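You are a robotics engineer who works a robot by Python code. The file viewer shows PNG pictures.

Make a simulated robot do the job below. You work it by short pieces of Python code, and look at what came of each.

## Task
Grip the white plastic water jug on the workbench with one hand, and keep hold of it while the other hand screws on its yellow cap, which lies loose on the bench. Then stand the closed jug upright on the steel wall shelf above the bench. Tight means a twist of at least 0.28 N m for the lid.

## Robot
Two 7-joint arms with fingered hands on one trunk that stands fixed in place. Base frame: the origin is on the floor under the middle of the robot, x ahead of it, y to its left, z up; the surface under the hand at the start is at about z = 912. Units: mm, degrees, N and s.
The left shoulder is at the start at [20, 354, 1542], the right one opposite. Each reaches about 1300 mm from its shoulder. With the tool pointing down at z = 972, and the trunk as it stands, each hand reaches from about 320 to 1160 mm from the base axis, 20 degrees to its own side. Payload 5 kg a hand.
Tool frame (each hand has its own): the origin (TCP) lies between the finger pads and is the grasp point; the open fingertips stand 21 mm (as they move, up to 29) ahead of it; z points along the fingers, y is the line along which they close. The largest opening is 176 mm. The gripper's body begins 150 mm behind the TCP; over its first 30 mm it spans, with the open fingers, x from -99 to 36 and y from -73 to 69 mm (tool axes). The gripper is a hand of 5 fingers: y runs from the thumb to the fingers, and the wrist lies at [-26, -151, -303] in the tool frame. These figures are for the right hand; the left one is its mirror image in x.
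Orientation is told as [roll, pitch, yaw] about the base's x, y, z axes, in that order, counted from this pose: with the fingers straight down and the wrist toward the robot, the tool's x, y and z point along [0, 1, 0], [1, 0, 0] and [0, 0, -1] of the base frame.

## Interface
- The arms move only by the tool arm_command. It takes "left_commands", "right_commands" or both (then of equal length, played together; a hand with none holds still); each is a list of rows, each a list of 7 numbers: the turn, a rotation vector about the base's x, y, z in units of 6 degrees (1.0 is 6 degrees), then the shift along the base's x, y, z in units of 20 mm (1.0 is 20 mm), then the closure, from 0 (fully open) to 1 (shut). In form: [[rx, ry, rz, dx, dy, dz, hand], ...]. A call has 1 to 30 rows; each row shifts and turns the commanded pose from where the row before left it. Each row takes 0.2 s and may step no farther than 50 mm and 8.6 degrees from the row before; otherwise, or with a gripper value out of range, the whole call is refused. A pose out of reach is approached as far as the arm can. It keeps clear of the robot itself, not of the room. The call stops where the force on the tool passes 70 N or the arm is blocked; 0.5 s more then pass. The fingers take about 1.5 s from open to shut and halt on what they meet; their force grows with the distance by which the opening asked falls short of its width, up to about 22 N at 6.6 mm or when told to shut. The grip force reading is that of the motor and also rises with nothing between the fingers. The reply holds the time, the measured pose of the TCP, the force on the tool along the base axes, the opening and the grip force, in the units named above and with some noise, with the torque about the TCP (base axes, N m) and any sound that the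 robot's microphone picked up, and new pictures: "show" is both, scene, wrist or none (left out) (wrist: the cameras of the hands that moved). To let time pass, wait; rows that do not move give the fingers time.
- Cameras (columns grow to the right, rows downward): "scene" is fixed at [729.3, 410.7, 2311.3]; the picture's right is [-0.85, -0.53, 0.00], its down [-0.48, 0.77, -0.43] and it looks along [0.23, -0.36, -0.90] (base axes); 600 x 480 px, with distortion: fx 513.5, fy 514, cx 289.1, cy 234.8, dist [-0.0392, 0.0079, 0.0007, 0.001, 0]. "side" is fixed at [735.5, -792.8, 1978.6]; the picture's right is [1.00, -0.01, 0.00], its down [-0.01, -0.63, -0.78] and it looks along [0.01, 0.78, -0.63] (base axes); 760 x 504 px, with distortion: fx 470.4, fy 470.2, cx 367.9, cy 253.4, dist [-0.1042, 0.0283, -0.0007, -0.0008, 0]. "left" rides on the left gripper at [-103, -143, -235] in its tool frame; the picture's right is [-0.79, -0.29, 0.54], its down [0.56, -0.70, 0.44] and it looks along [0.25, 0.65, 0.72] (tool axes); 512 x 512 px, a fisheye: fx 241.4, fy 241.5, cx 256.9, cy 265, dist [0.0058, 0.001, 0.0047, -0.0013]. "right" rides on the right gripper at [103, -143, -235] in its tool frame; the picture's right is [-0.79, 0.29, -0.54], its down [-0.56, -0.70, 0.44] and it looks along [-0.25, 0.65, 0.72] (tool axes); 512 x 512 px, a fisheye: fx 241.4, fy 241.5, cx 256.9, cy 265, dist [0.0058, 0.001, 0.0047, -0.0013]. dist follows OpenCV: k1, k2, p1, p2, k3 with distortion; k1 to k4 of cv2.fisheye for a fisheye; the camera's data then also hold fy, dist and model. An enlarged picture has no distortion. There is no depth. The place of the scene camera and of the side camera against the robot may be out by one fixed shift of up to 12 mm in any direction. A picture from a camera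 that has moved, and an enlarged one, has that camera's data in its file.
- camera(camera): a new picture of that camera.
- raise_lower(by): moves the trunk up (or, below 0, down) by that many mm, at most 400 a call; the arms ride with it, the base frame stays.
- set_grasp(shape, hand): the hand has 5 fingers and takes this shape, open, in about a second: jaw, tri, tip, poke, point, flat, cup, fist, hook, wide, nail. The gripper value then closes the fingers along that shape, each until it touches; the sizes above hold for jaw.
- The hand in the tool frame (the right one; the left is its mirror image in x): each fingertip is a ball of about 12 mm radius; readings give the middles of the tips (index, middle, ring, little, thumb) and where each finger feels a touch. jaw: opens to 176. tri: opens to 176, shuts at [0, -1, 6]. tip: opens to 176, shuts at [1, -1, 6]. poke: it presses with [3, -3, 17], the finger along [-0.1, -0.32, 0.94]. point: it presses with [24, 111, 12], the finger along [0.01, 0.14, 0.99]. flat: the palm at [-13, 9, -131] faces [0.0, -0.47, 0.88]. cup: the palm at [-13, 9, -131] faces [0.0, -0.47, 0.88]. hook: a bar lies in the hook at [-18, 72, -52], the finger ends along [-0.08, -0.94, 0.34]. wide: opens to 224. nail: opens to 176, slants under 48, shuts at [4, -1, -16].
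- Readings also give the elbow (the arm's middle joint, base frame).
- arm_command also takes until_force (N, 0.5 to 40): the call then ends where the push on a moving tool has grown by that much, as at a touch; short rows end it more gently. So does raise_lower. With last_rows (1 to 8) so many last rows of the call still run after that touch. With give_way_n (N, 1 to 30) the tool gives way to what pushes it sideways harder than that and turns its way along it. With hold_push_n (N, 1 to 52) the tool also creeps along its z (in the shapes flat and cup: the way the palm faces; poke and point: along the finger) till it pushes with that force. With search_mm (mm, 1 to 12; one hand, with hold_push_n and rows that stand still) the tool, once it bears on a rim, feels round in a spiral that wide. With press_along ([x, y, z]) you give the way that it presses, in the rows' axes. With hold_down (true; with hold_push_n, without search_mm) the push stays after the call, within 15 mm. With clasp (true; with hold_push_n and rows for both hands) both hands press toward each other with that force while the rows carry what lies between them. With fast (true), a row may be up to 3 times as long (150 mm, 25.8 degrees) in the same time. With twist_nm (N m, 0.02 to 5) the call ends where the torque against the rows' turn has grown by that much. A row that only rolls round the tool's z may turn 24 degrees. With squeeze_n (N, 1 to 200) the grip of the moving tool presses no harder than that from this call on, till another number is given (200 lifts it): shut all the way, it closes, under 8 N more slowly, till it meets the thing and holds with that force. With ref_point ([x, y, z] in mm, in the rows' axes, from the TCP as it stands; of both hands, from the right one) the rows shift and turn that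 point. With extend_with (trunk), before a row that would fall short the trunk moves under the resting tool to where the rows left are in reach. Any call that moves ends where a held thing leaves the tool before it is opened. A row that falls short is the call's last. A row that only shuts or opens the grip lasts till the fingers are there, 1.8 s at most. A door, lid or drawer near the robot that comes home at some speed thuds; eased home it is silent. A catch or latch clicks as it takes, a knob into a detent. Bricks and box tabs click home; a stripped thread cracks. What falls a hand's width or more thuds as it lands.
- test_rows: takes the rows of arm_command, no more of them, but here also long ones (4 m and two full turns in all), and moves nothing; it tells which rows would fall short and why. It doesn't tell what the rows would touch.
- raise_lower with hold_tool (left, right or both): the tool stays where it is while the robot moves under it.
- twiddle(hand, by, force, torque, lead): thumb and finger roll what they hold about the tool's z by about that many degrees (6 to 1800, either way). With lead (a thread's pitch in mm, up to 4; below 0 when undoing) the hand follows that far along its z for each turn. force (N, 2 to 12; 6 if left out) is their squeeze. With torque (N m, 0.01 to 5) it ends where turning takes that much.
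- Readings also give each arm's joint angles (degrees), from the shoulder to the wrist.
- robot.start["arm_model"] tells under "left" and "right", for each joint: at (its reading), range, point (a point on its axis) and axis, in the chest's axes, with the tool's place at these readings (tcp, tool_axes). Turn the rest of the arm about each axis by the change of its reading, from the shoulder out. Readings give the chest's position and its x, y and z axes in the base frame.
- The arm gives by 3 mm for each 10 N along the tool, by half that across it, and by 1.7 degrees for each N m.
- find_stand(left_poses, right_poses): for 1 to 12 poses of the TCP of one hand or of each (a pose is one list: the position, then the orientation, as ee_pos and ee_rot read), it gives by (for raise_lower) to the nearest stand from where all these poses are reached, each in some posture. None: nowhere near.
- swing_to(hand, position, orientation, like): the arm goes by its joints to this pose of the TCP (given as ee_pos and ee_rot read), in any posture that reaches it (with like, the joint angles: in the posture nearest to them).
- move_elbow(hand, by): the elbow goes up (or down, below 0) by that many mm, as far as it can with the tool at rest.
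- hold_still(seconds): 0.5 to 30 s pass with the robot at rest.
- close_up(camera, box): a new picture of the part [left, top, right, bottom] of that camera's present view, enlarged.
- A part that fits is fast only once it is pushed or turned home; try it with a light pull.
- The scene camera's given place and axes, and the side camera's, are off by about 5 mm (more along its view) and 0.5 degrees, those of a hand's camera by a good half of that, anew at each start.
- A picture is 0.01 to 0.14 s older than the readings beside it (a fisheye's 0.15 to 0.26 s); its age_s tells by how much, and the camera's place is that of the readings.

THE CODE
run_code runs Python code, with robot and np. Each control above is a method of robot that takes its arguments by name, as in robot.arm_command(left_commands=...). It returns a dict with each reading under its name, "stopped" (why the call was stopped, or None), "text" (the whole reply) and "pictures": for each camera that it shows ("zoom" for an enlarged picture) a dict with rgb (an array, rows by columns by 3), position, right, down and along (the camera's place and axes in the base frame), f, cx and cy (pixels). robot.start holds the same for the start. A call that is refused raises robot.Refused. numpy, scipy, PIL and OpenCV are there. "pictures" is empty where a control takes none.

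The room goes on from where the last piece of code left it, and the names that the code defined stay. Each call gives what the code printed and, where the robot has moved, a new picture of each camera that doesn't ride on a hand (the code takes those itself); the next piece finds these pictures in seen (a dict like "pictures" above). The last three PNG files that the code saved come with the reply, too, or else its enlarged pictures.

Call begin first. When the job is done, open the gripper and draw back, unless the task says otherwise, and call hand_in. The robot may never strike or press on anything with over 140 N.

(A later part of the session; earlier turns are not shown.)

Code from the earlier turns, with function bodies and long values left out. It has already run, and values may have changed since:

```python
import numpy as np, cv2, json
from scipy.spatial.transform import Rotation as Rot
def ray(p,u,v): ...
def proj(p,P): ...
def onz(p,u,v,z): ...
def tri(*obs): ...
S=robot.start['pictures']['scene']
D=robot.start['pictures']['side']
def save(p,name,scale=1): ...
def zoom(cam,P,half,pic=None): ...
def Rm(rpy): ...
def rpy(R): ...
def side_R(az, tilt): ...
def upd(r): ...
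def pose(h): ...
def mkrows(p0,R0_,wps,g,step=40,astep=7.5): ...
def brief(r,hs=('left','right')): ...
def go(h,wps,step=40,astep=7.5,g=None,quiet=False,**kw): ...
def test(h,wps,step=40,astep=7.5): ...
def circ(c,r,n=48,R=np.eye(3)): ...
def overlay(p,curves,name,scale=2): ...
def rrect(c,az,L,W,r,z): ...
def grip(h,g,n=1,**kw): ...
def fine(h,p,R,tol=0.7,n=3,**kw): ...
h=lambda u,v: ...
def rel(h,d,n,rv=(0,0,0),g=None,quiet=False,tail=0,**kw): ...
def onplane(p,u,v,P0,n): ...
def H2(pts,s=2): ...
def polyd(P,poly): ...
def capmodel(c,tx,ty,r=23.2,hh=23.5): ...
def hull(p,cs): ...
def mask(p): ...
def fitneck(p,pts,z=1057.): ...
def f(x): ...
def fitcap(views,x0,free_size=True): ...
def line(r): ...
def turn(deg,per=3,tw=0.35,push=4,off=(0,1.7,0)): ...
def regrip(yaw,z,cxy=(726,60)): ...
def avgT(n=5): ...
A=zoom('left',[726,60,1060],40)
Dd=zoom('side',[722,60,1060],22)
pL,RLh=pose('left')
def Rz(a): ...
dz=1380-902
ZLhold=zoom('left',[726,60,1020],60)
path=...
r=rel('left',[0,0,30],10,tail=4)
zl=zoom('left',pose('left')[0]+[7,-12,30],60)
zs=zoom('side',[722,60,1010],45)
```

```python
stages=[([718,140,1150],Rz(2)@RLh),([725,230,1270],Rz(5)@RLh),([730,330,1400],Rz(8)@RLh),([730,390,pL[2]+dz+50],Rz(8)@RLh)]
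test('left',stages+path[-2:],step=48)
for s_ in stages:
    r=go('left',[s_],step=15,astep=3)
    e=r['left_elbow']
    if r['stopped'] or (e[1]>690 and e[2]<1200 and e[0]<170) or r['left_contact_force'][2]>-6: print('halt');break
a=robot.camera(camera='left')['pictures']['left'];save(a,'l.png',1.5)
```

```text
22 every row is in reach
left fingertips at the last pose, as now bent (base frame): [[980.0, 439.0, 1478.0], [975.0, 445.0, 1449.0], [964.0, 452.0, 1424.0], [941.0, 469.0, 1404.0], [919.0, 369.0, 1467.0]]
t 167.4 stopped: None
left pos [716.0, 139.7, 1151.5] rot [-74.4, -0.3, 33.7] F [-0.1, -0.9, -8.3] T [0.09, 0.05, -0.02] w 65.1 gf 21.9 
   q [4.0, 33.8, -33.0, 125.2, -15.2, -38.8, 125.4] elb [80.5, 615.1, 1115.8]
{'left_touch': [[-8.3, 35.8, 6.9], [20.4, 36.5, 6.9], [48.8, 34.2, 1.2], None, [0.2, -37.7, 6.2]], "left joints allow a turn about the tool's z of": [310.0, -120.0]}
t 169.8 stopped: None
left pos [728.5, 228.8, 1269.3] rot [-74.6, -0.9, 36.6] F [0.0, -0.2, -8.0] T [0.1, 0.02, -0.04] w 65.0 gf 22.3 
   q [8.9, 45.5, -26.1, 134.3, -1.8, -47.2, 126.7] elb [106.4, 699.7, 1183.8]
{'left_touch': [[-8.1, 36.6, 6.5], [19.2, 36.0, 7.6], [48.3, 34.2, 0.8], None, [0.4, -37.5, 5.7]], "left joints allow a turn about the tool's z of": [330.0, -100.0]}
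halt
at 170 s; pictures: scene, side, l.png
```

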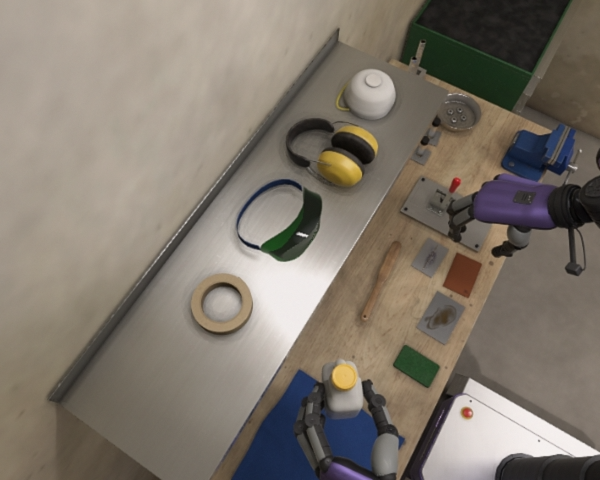

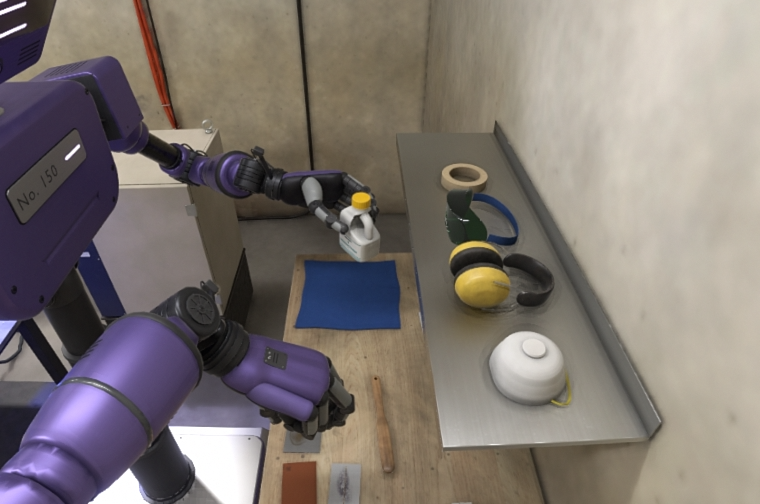

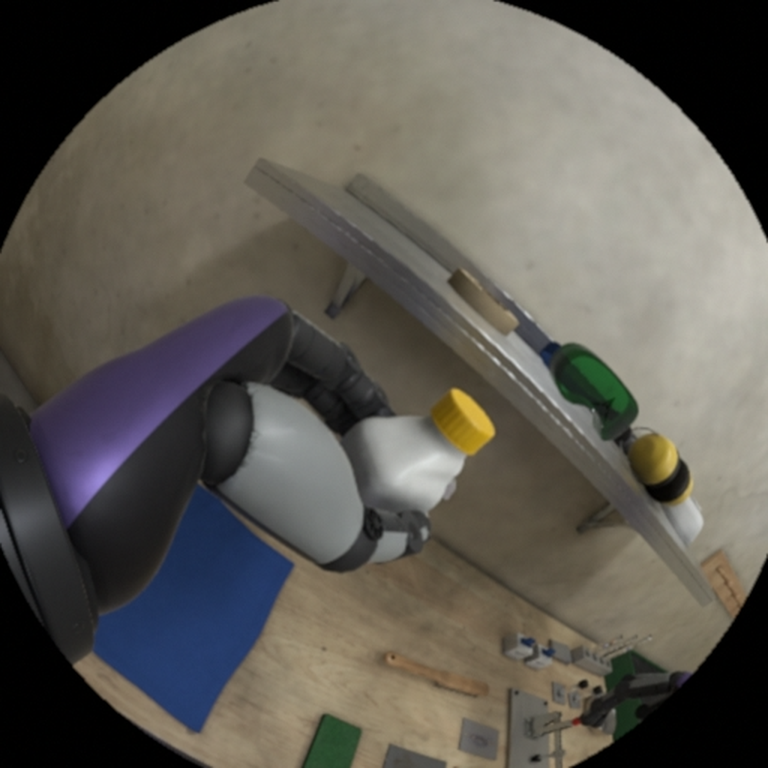

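```python
stages=[([735,260,1350],Rz(4)@RLh),([735,300,1430],Rz(4)@RLh),([735,350,pL[2]+dz+50],Rz(6)@RLh)]
test('left',stages+path[-2:],step=48)
for s_ in stages:
    r=go('left',[s_],step=15,astep=3)
    e=np.array(r['left_elbow']);dc=np.linalg.norm([max(0,e[0]-70),max(0,793-e[1]),max(0,e[2]-1110)]);print('elbow to cabinet',dc)
    if r['stopped'] or dc<110 or r['left_contact_force'][2]>-6: print('halt');break
a=robot.camera(camera='left')['pictures']['left'];save(a,'l.png',1.5)
```

```text
14 every row is in reach
left fingertips at the last pose, as now bent (base frame): [[978.0, 440.0, 1478.0], [973.0, 446.0, 1449.0], [960.0, 453.0, 1423.0], [939.0, 470.0, 1404.0], [917.0, 370.0, 1468.0]]
t 171.5 stopped: None
left pos [731.6, 259.3, 1352.1] rot [-74.5, -0.1, 35.6] F [1.0, -0.7, -8.1] T [0.07, 0.04, -0.16] w 65.0 gf 21.8 
   q [15.5, 52.8, -22.5, 137.6, 11.1, -50.8, 126.8] elb [134.0, 745.6, 1246.4]
{'left_touch': [[-8.2, 35.3, 6.5], [19.1, 37.7, 7.4], [47.7, 33.2, 0.3], None, [0.0, -36.2, 6.2]], "left joints allow a turn about the tool's z of": [350.0, -90.0]}
elbow to cabinet 157.94847261053215
t 173.8 stopped: None
left pos [735.4, 301.7, 1431.2] rot [-74.7, -0.8, 35.9] F [-0.1, 0.6, -9.0] T [0.1, 0.07, 0.03] w 65.0 gf 21.8 
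   q [21.2, 61.1, -18.3, 138.6, 22.1, -51.6, 128.2] elb [141.7, 785.7, 1316.4]
{'left_touch': [[-8.0, 35.4, 7.4], [19.2, 37.2, 7.1], [47.7, 33.3, 0.7], None, [0.1, -36.8, 6.1]], "left joints allow a turn about the tool's z of": [360.0, -90.0]}
elbow to cabinet 218.62099624692968
t 175.7 stopped: None
left pos [736.0, 346.6, 1516.2] rot [-74.1, -0.5, 37.6] F [0.3, 1.4, -8.5] T [0.09, 0.01, -0.05] w 65.0 gf 22.2 
   q [28.6, 68.4, -13.7, 137.8, 36.2, -54.4, 127.2] elb [142.8, 814.4, 1386.8]
{'left_touch': [[-7.5, 36.2, 7.4], [18.9, 35.3, 6.4], [48.1, 34.5, 0.3], None, [0.0, -37.6, 5.8]], "left joints allow a turn about the tool's z of": [360.0, -80.0]}
elbow to cabinet 286.2133469983536
at 176 s; pictures: scene, side, l.png
```

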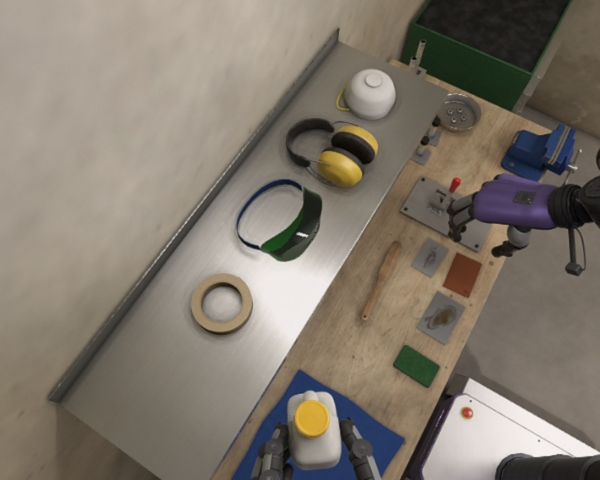

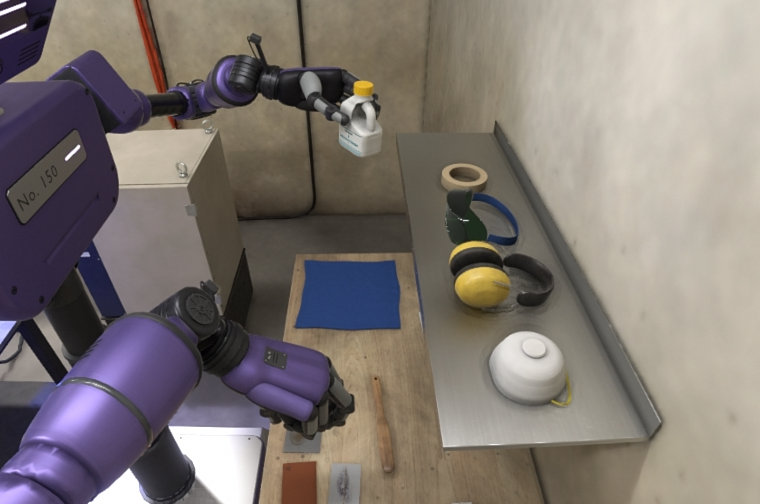

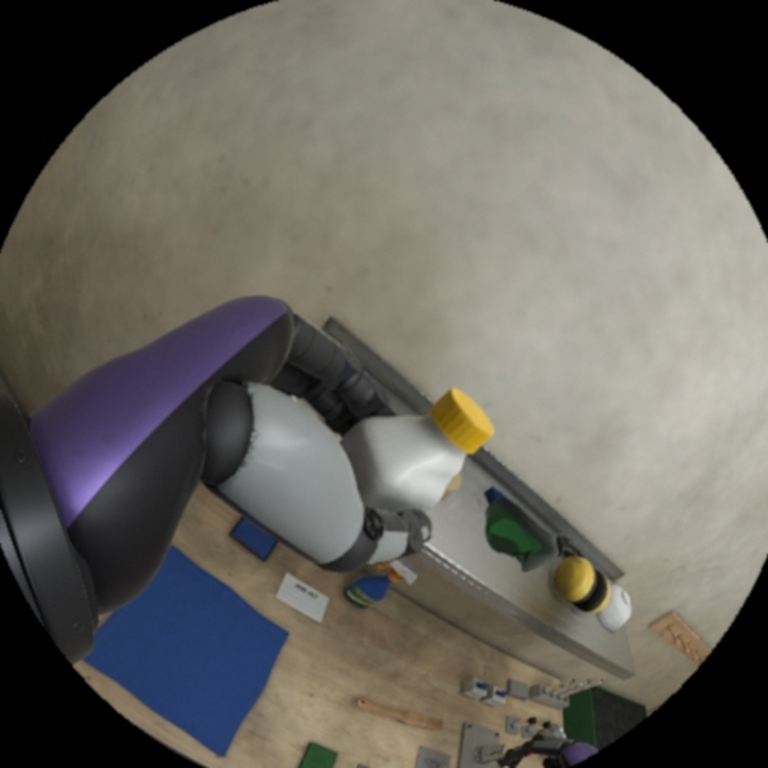

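```python
RP=Rz(20)@RLh
r=go('left',[([800,400,1517],Rz(11)@RLh),([950,418,1517],RP)],step=14,astep=3)
r=go('left',[([950,418,1495],RP)],step=6)
pp,RR=pose('left')
# same box as at the bench: the jug should sit at the same place in the hand camera
a=robot.camera(camera='left')['pictures']['left']
zl=zoom('left',pp+RR@RLh.T@(np.array([726,60,1020])-pL),60,a)
print(ZLhold['cx'],ZLhold['cy'],ZLhold['f'],zl['cx'],zl['cy'],zl['f'])
save(np.concatenate([ZLhold['rgb'],zl['rgb']],1),'l.png',1.4)
zs=zoom('side',[950,380,1450],55);save(zs,'s.png',1.2)
zs=zoom('scene',[950,380,1430],100);save(zs,'z.png',1.3)
```

```text
t 179.5 stopped: None
left pos [951.0, 420.2, 1518.2] rot [-74.7, -0.3, 51.9] F [-0.1, -0.9, -8.4] T [0.09, 0.08, 0.07] w 64.8 gf 22.1 
   q [46.7, 49.0, -25.8, 112.8, 23.0, -60.9, 119.8] elb [289.4, 720.5, 1327.2]
{'left_touch': [[-7.3, 35.9, 6.9], [18.8, 37.1, 7.3], [47.4, 33.9, 0.5], None, [-0.2, -35.8, 5.1]], "left joints allow a turn about the tool's z of": [360.0, -110.0]}
t 180.8 stopped: None
left pos [947.4, 418.4, 1494.5] rot [-74.8, -0.7, 52.1] F [-0.8, 0.0, -8.0] T [0.08, 0.11, 0.01] w 64.8 gf 21.8 
   q [44.2, 49.2, -26.2, 113.3, 20.6, -59.2, 121.2] elb [279.4, 723.5, 1318.5]
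{'left_touch': [[-8.3, 36.1, 7.1], [18.4, 36.9, 7.5], [46.7, 34.6, 1.0], None, [-0.1, -35.0, 5.7]], "left joints allow a turn about the tool's z of": [360.0, -110.0]}
127.4 98.0 939.2 131.9 93.5 939.2
at 181 s; pictures: scene, side, l.png, s.png, z.png
```

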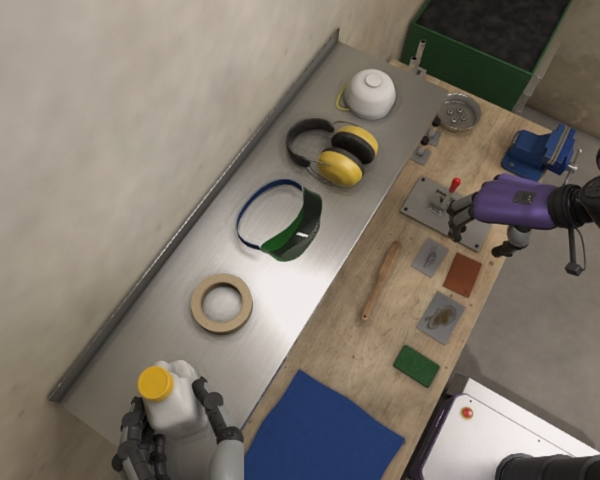

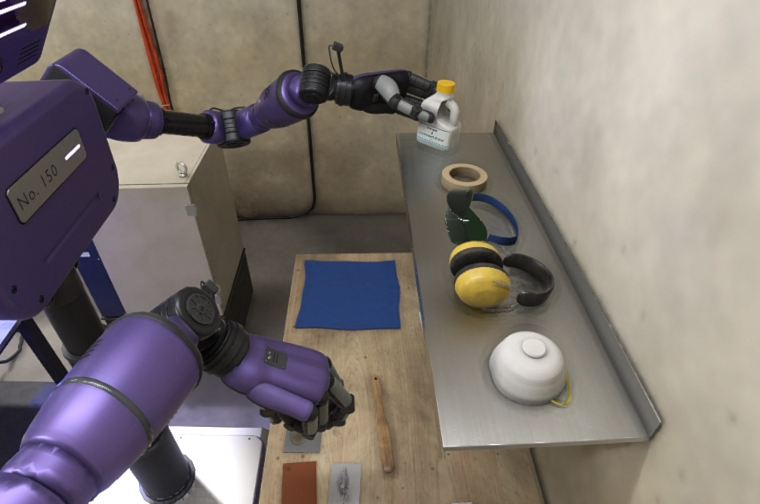

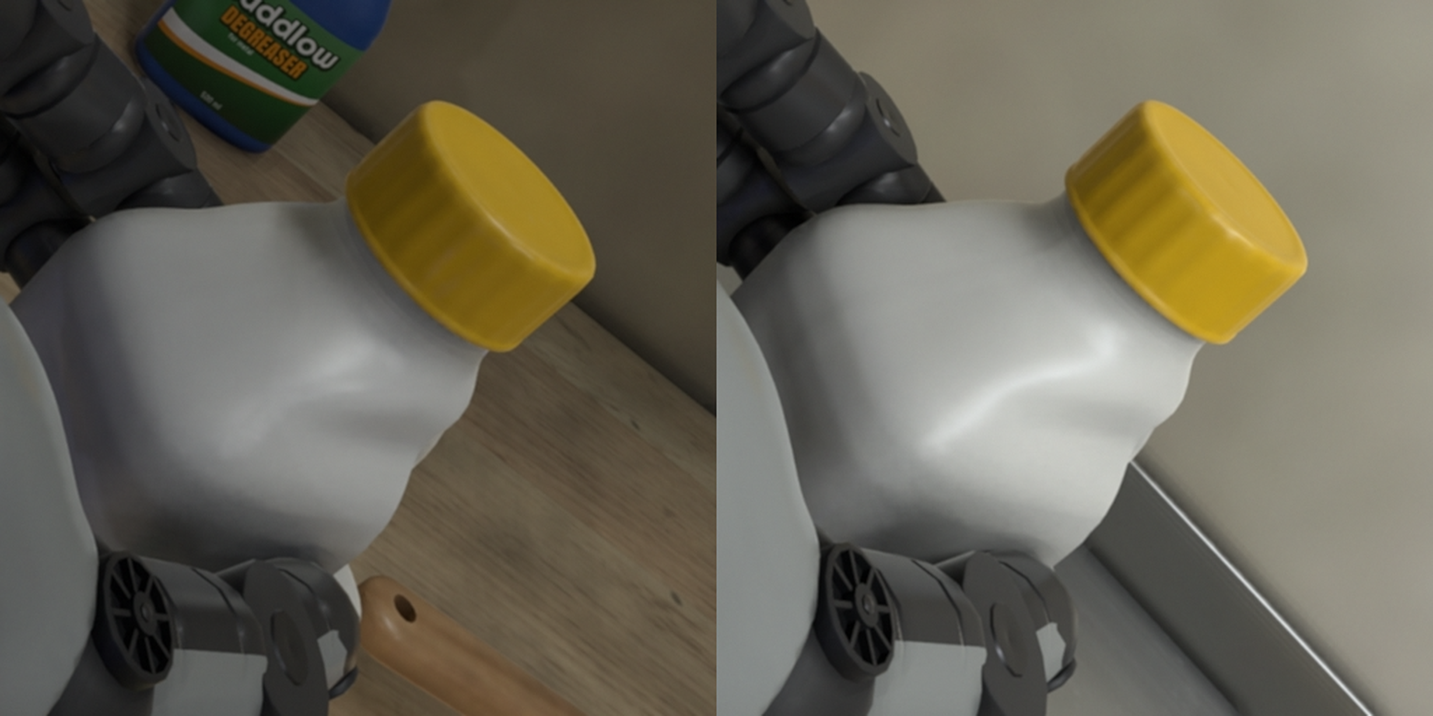

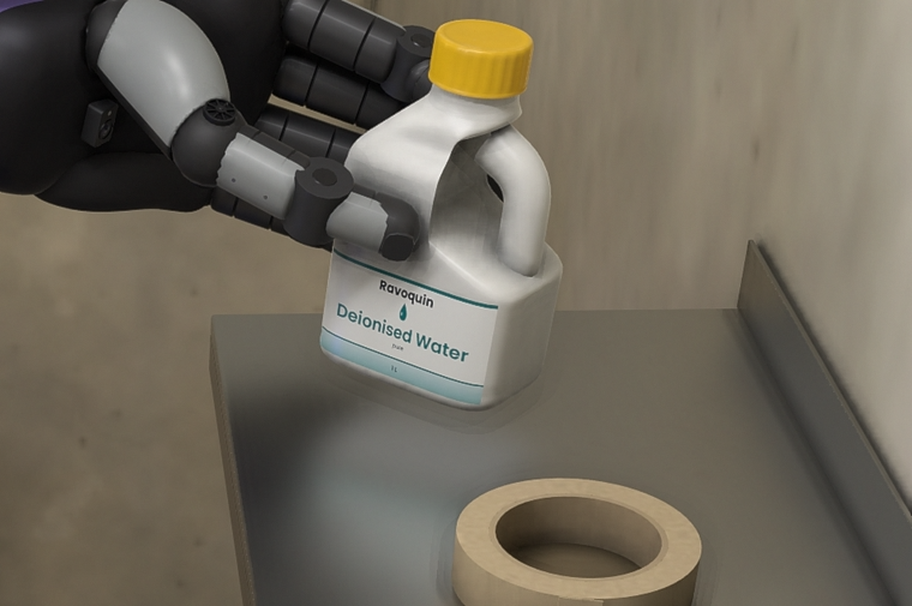

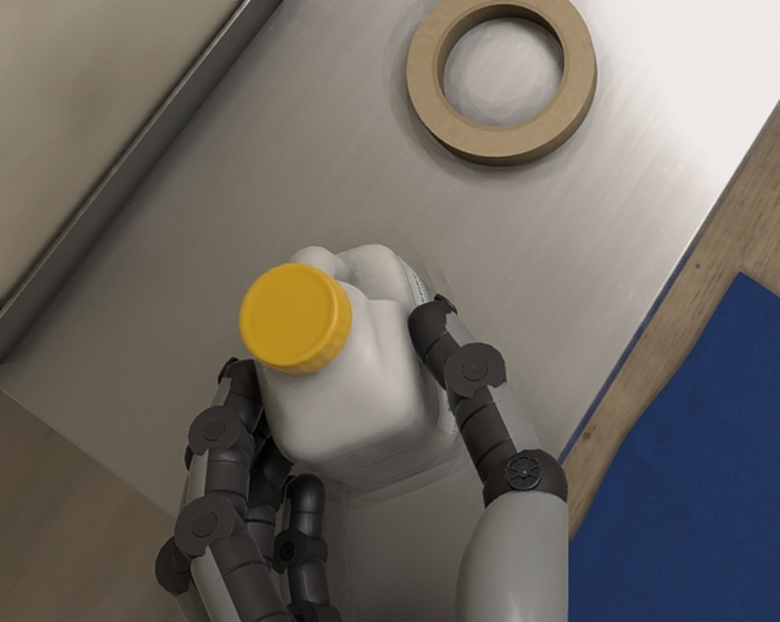

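```python
pp,RR=pose('left')
r=rel('left',[3,-3,0],3,rv=-2.7*RR[:,1],tail=2)
r=rel('left',[0,0,-14],7,until_force=4)
for i in range(22):
    r=rel('left',[0,0,-1.2],1,tail=3,quiet=True)
    print(r['stopped'],r['left_ee_pos'],r['left_ee_rot'],'F',r['left_mean force'],'T',r['left_torque'],r['left_touch'][3])
    if r['left_mean force'][2]>-0.3: break
zs=zoom('side',[950,400,1440],40);save(zs,'s.png',1.2)
zs=zoom('scene',[950,380,1430],100);save(zs,'z.png',1.3)
```

```text
t 182.6 stopped: None
left pos [951.7, 415.6, 1494.1] rot [-77.2, -0.7, 51.6] F [0.1, -0.4, -8.3] T [0.07, 0.12, 0.01] w 64.9 gf 21.8 
   q [42.5, 48.2, -25.2, 112.9, 18.6, -56.4, 122.5] elb [277.8, 716.4, 1309.4]
{'left_mean force': [-0.07, 0.04, -8.44], 'left_touch': [[-7.9, 36.2, 7.1], [20.5, 35.9, 7.3], [47.4, 34.1, 1.2], None, [0.2, -35.9, 5.7]], 'right_mean force': [-0.09, -0.18, -0.22], "left joints allow a turn about the tool's z of": [360.0, -110.0]}
t 184.5 stopped: None
left pos [951.6, 415.5, 1480.6] rot [-77.2, -0.7, 51.6] F [-0.2, 0.4, -8.4] T [0.13, 0.14, 0.0] w 65.1 gf 22.1 
   q [41.0, 48.0, -25.0, 112.8, 17.5, -55.4, 122.8] elb [272.6, 711.9, 1302.1]
{'left_touch': [[-8.0, 36.0, 7.6], [20.0, 36.0, 6.6], [47.7, 33.9, 1.5], None, [0.2, -36.7, 5.8]], "left joints allow a turn about the tool's z of": [360.0, -110.0]}
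None [952.3, 414.6, 1480.0] [-77.2, -0.6, 51.6] F [0.05, 0.19, -8.72] T [0.08, 0.08, 0.0] None
None [952.3, 414.9, 1478.1] [-77.2, -0.7, 51.6] F [0.41, -0.38, -8.18] T [0.06, 0.12, 0.02] None
None [951.6, 415.5, 1476.4] [-77.2, -0.7, 51.6] F [0.18, 0.0, -8.37] T [0.06, 0.06, 0.0] None
None [951.9, 416.4, 1475.3] [-77.2, -0.7, 51.6] F [-0.12, 0.02, -8.72] T [0.08, 0.09, -0.01] None
None [950.7, 413.9, 1474.2] [-77.4, -0.8, 51.7] F [0.13, -0.23, -8.32] T [0.06, 0.06, -0.04] None
None [951.1, 415.3, 1473.1] [-77.4, -0.7, 51.6] F [0.01, 0.44, -6.67] T [0.03, -0.03, -0.05] None
None [950.7, 415.5, 1472.8] [-77.4, -0.8, 51.6] F [0.11, -0.5, -4.76] T [0.05, -0.06, -0.02] None
None [950.7, 415.9, 1472.9] [-77.5, -0.7, 51.6] F [-0.85, -0.53, -2.43] T [-0.02, -0.03, -0.06] None
None [950.2, 415.0, 1472.7] [-77.5, -1.0, 51.6] F [-0.48, -0.68, 0.55] T [0.09, -0.15, 0.01] None
at 193 s; pictures: scene, side, s.png, z.png
```

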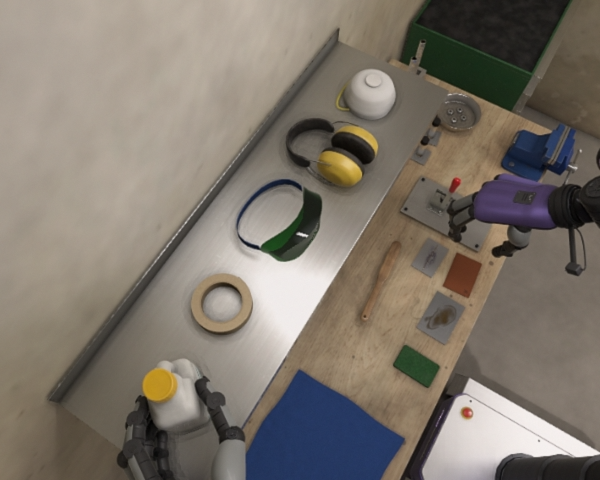

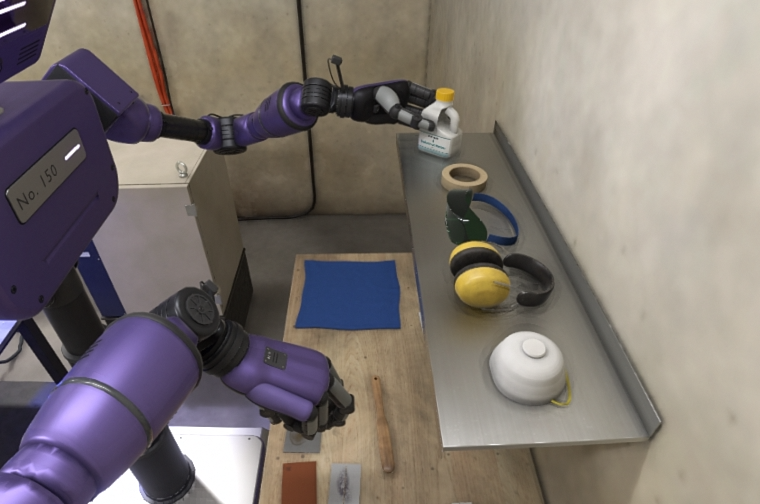

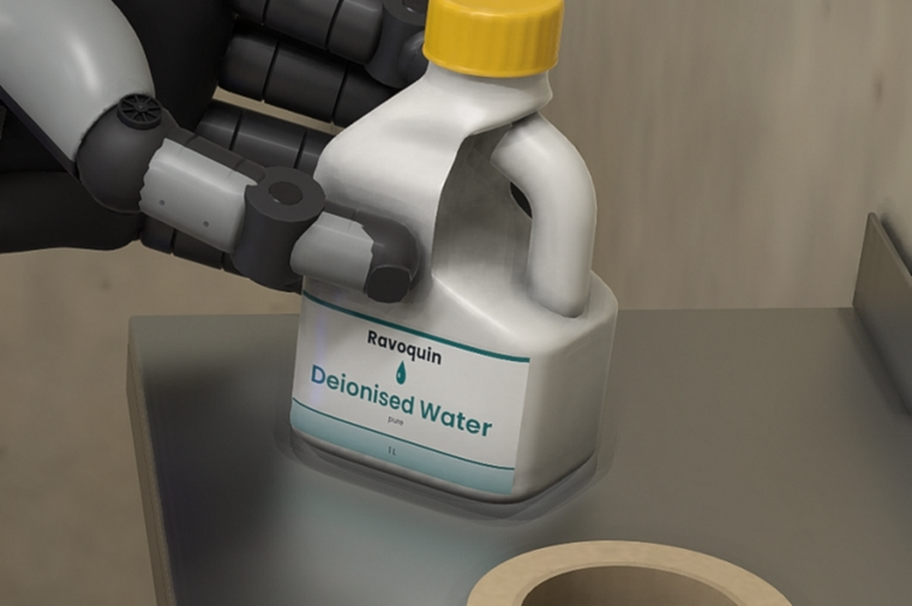

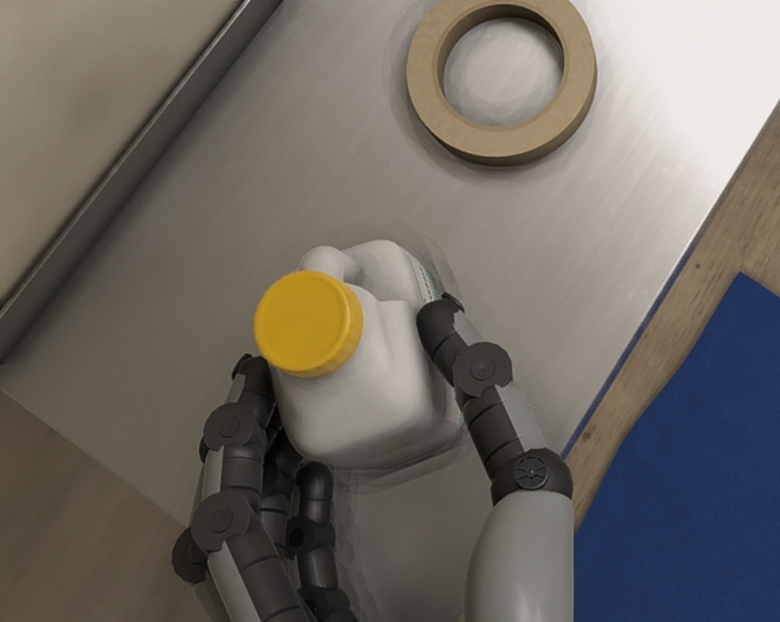

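```python
r=grip('left',1.0,3,squeeze_n=6);brief(r,('left',))
for g in (0.58,0.5,0.4,0.25):
    r=grip('left',g,2)
    print(g,r['left_grip_width'],r['left_mean force'],r.get('left_touch'),[ (k,r[k]) for k in r if 'sound' in k or 'heard' in k])
print(r['left_fingertips'])
zs=zoom('side',[950,400,1460],45);save(zs,'s.png',1.2)
zs=zoom('scene',[950,380,1430],100);save(zs,'z.png',1.3)
```

```text
t 193.8 stopped: None
left pos [949.9, 415.2, 1472.5] rot [-77.5, -1.2, 51.7] F [-1.0, -0.4, 1.5] T [0.05, -0.16, 0.02] w 65.6 gf 6.3 
   q [39.9, 48.3, -25.2, 113.0, 16.2, -54.4, 123.8] elb [266.1, 717.7, 1297.4]
{'left_mean force': [-1.01, -0.29, 1.62], 'left_touch': [[-9.2, 36.2, 7.3], [18.9, 34.5, 7.3], [48.7, 32.9, -0.2], None, [-0.1, -38.6, 6.5]], 'right_mean force': [0.04, 0.18, 0.12], "left joints allow a turn about the tool's z of": [360.0, -110.0]}
0.58 75.9 [-0.65, -0.48, -0.38] [None, None, None, None, [-1.1, -41.5, 5.0]] []
0.5 87.6 [-0.14, -0.26, 0.19] None []
0.4 104.0 [0.11, 0.16, -0.33] None []
0.25 133.4 [0.03, 0.01, 0.05] None []
[[-10.0, 77.8, 7.1], [20.4, 78.2, 7.1], [48.8, 78.9, -0.7], [74.0, 80.1, -24.4], [-0.1, -79.8, 5.3]]
at 199 s; pictures: scene, side, s.png, z.png
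```

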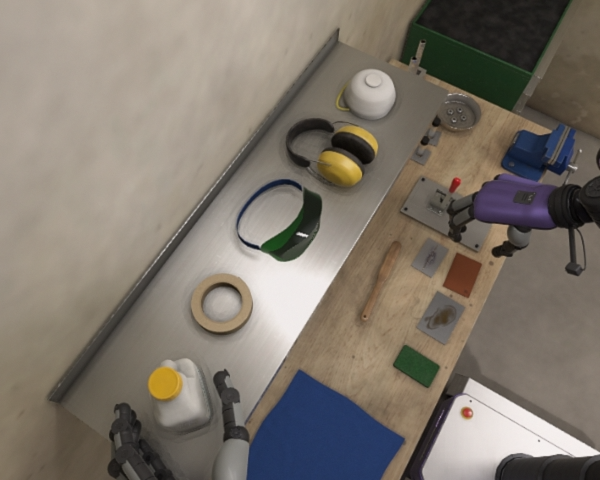

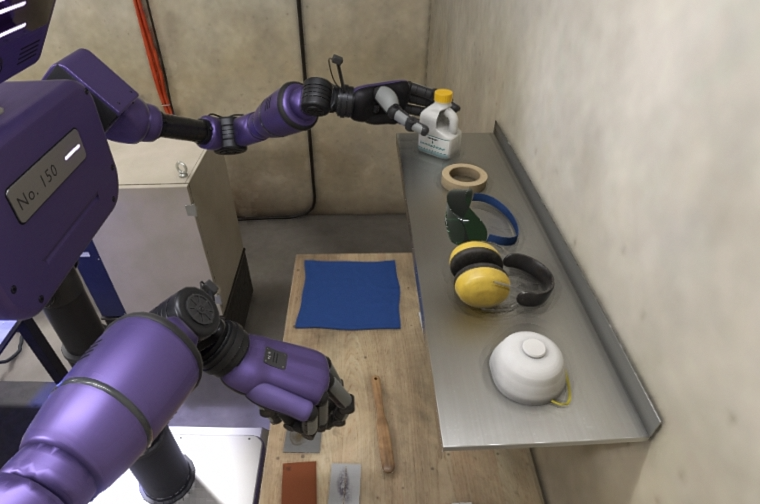

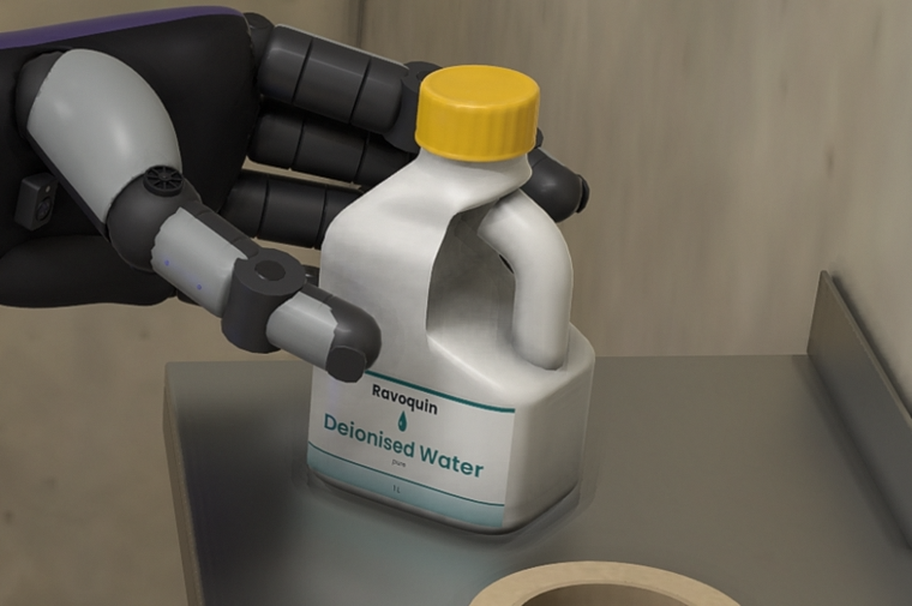

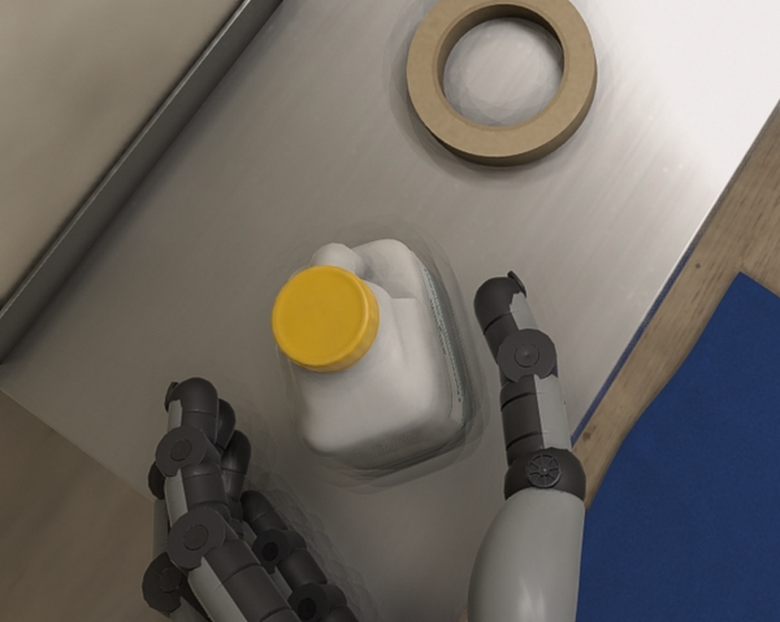

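```python
pp,RR=pose('left');u=RR[:,2].copy();u[2]=0;u/=np.linalg.norm(u)
w=[(pp-u*20+[0,0,10],RR),(pp-u*120+[0,0,30],RR),(pp-u*230+[0,0,50],Rz(-12)@RR)]
test('left',w,step=20)
r=go('left',w,step=15,astep=3)
r=grip('left',0.0,2);r=grip('right',0.0,2)
r=upd(robot.hold_still(seconds=2));brief(r)
zs=zoom('side',[950,400,1460],45);save(zs,'s.png',1.2)
zl=zoom('left',[960,405,1465],55);save(zl,'l.png',1.4)
now=robot.camera(camera='scene')['pictures']['scene']
save(np.concatenate([S['rgb'],now['rgb']],1),'z.png',1.3)
```

```text
14 every row is in reach
left fingertips at the last pose, as now bent (base frame): [[837.0, 600.0, 1529.0], [833.0, 606.0, 1499.0], [826.0, 617.0, 1474.0], [808.0, 640.0, 1453.0], [713.0, 502.0, 1517.0]]
t 203.2 stopped: None
left pos [773.6, 556.2, 1519.5] rot [-77.2, -0.5, 39.9] F [0.8, -0.4, -0.2] T [-0.02, 0.01, -0.06] w 133.5 gf 0.1 
   q [-16.2, 76.7, 28.9, 120.9, 58.2, -28.7, 107.5] elb [22.1, 842.6, 1434.7]
{"left joints allow a turn about the tool's z of": [360.0, -150.0]}
t 212.3 stopped: None
left pos [771.6, 557.6, 1520.8] rot [-77.3, -0.5, 40.0] F [-0.9, -0.2, -0.7] T [0.02, 0.01, 0.01] w 173.7 gf 0.1 
   q [-16.3, 76.5, 29.1, 121.0, 58.2, -28.9, 107.4] elb [23.4, 846.3, 1433.6]
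right pos [618.1, -278.4, 1161.0] rot [0.0, 0.1, 0.2] F [0.6, -0.2, -0.1] T [0.04, 0.0, 0.02] w 168.0 gf 0.0 
   q [97.0, 55.1, -107.9, 135.3, -134.7, 74.9, -90.8] elb [333.6, -744.9, 1565.2]
{'left_mean force': [-0.03, -0.13, 0.26], 'right_mean force': [-0.08, 0.0, -0.01]}
at 213 s; pictures: scene, side, s.png, l.png, z.png
```

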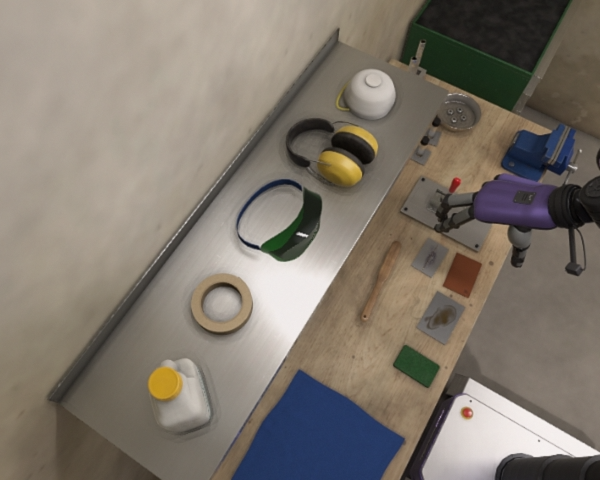

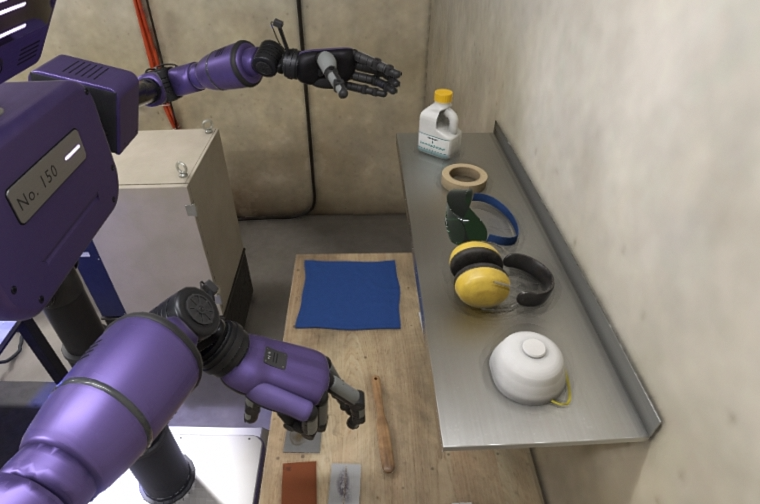

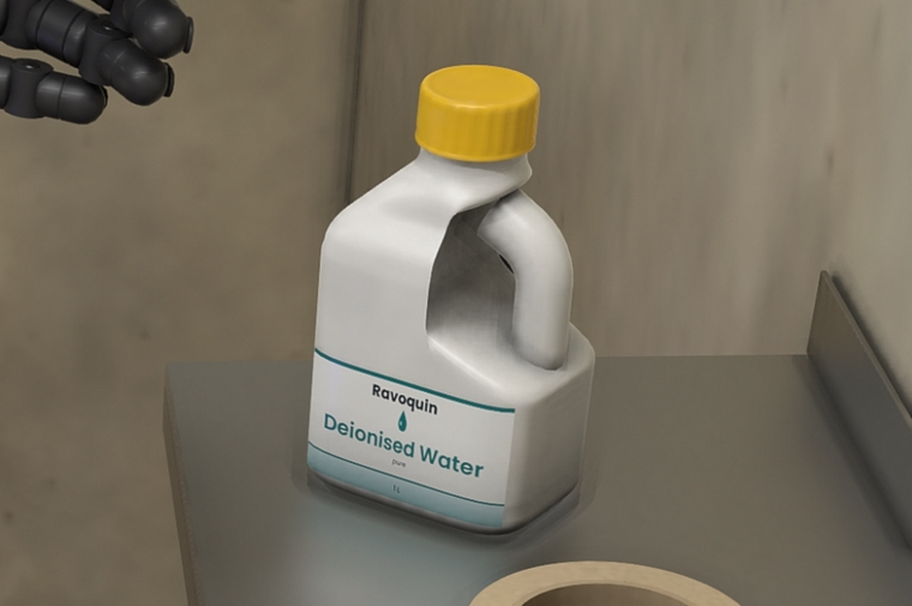

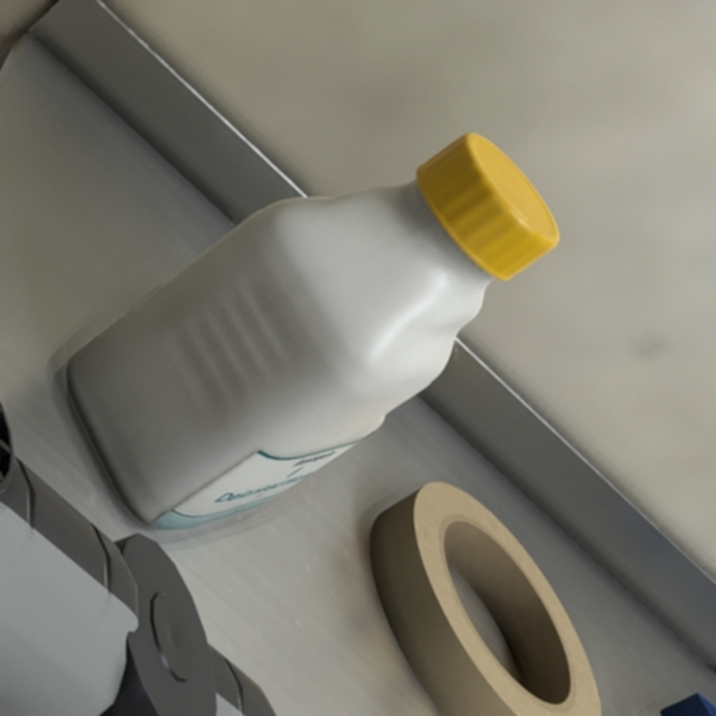

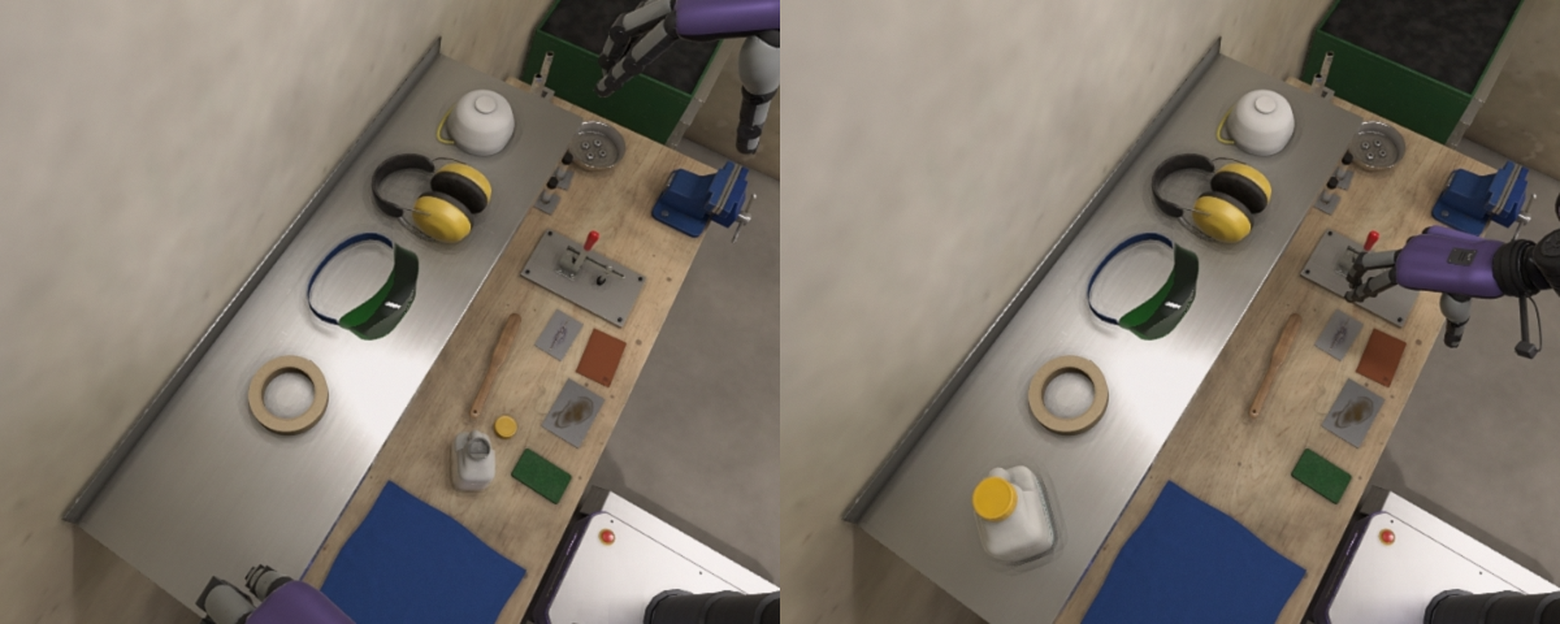

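Request:
hand_in()

```text
Handed in.
```

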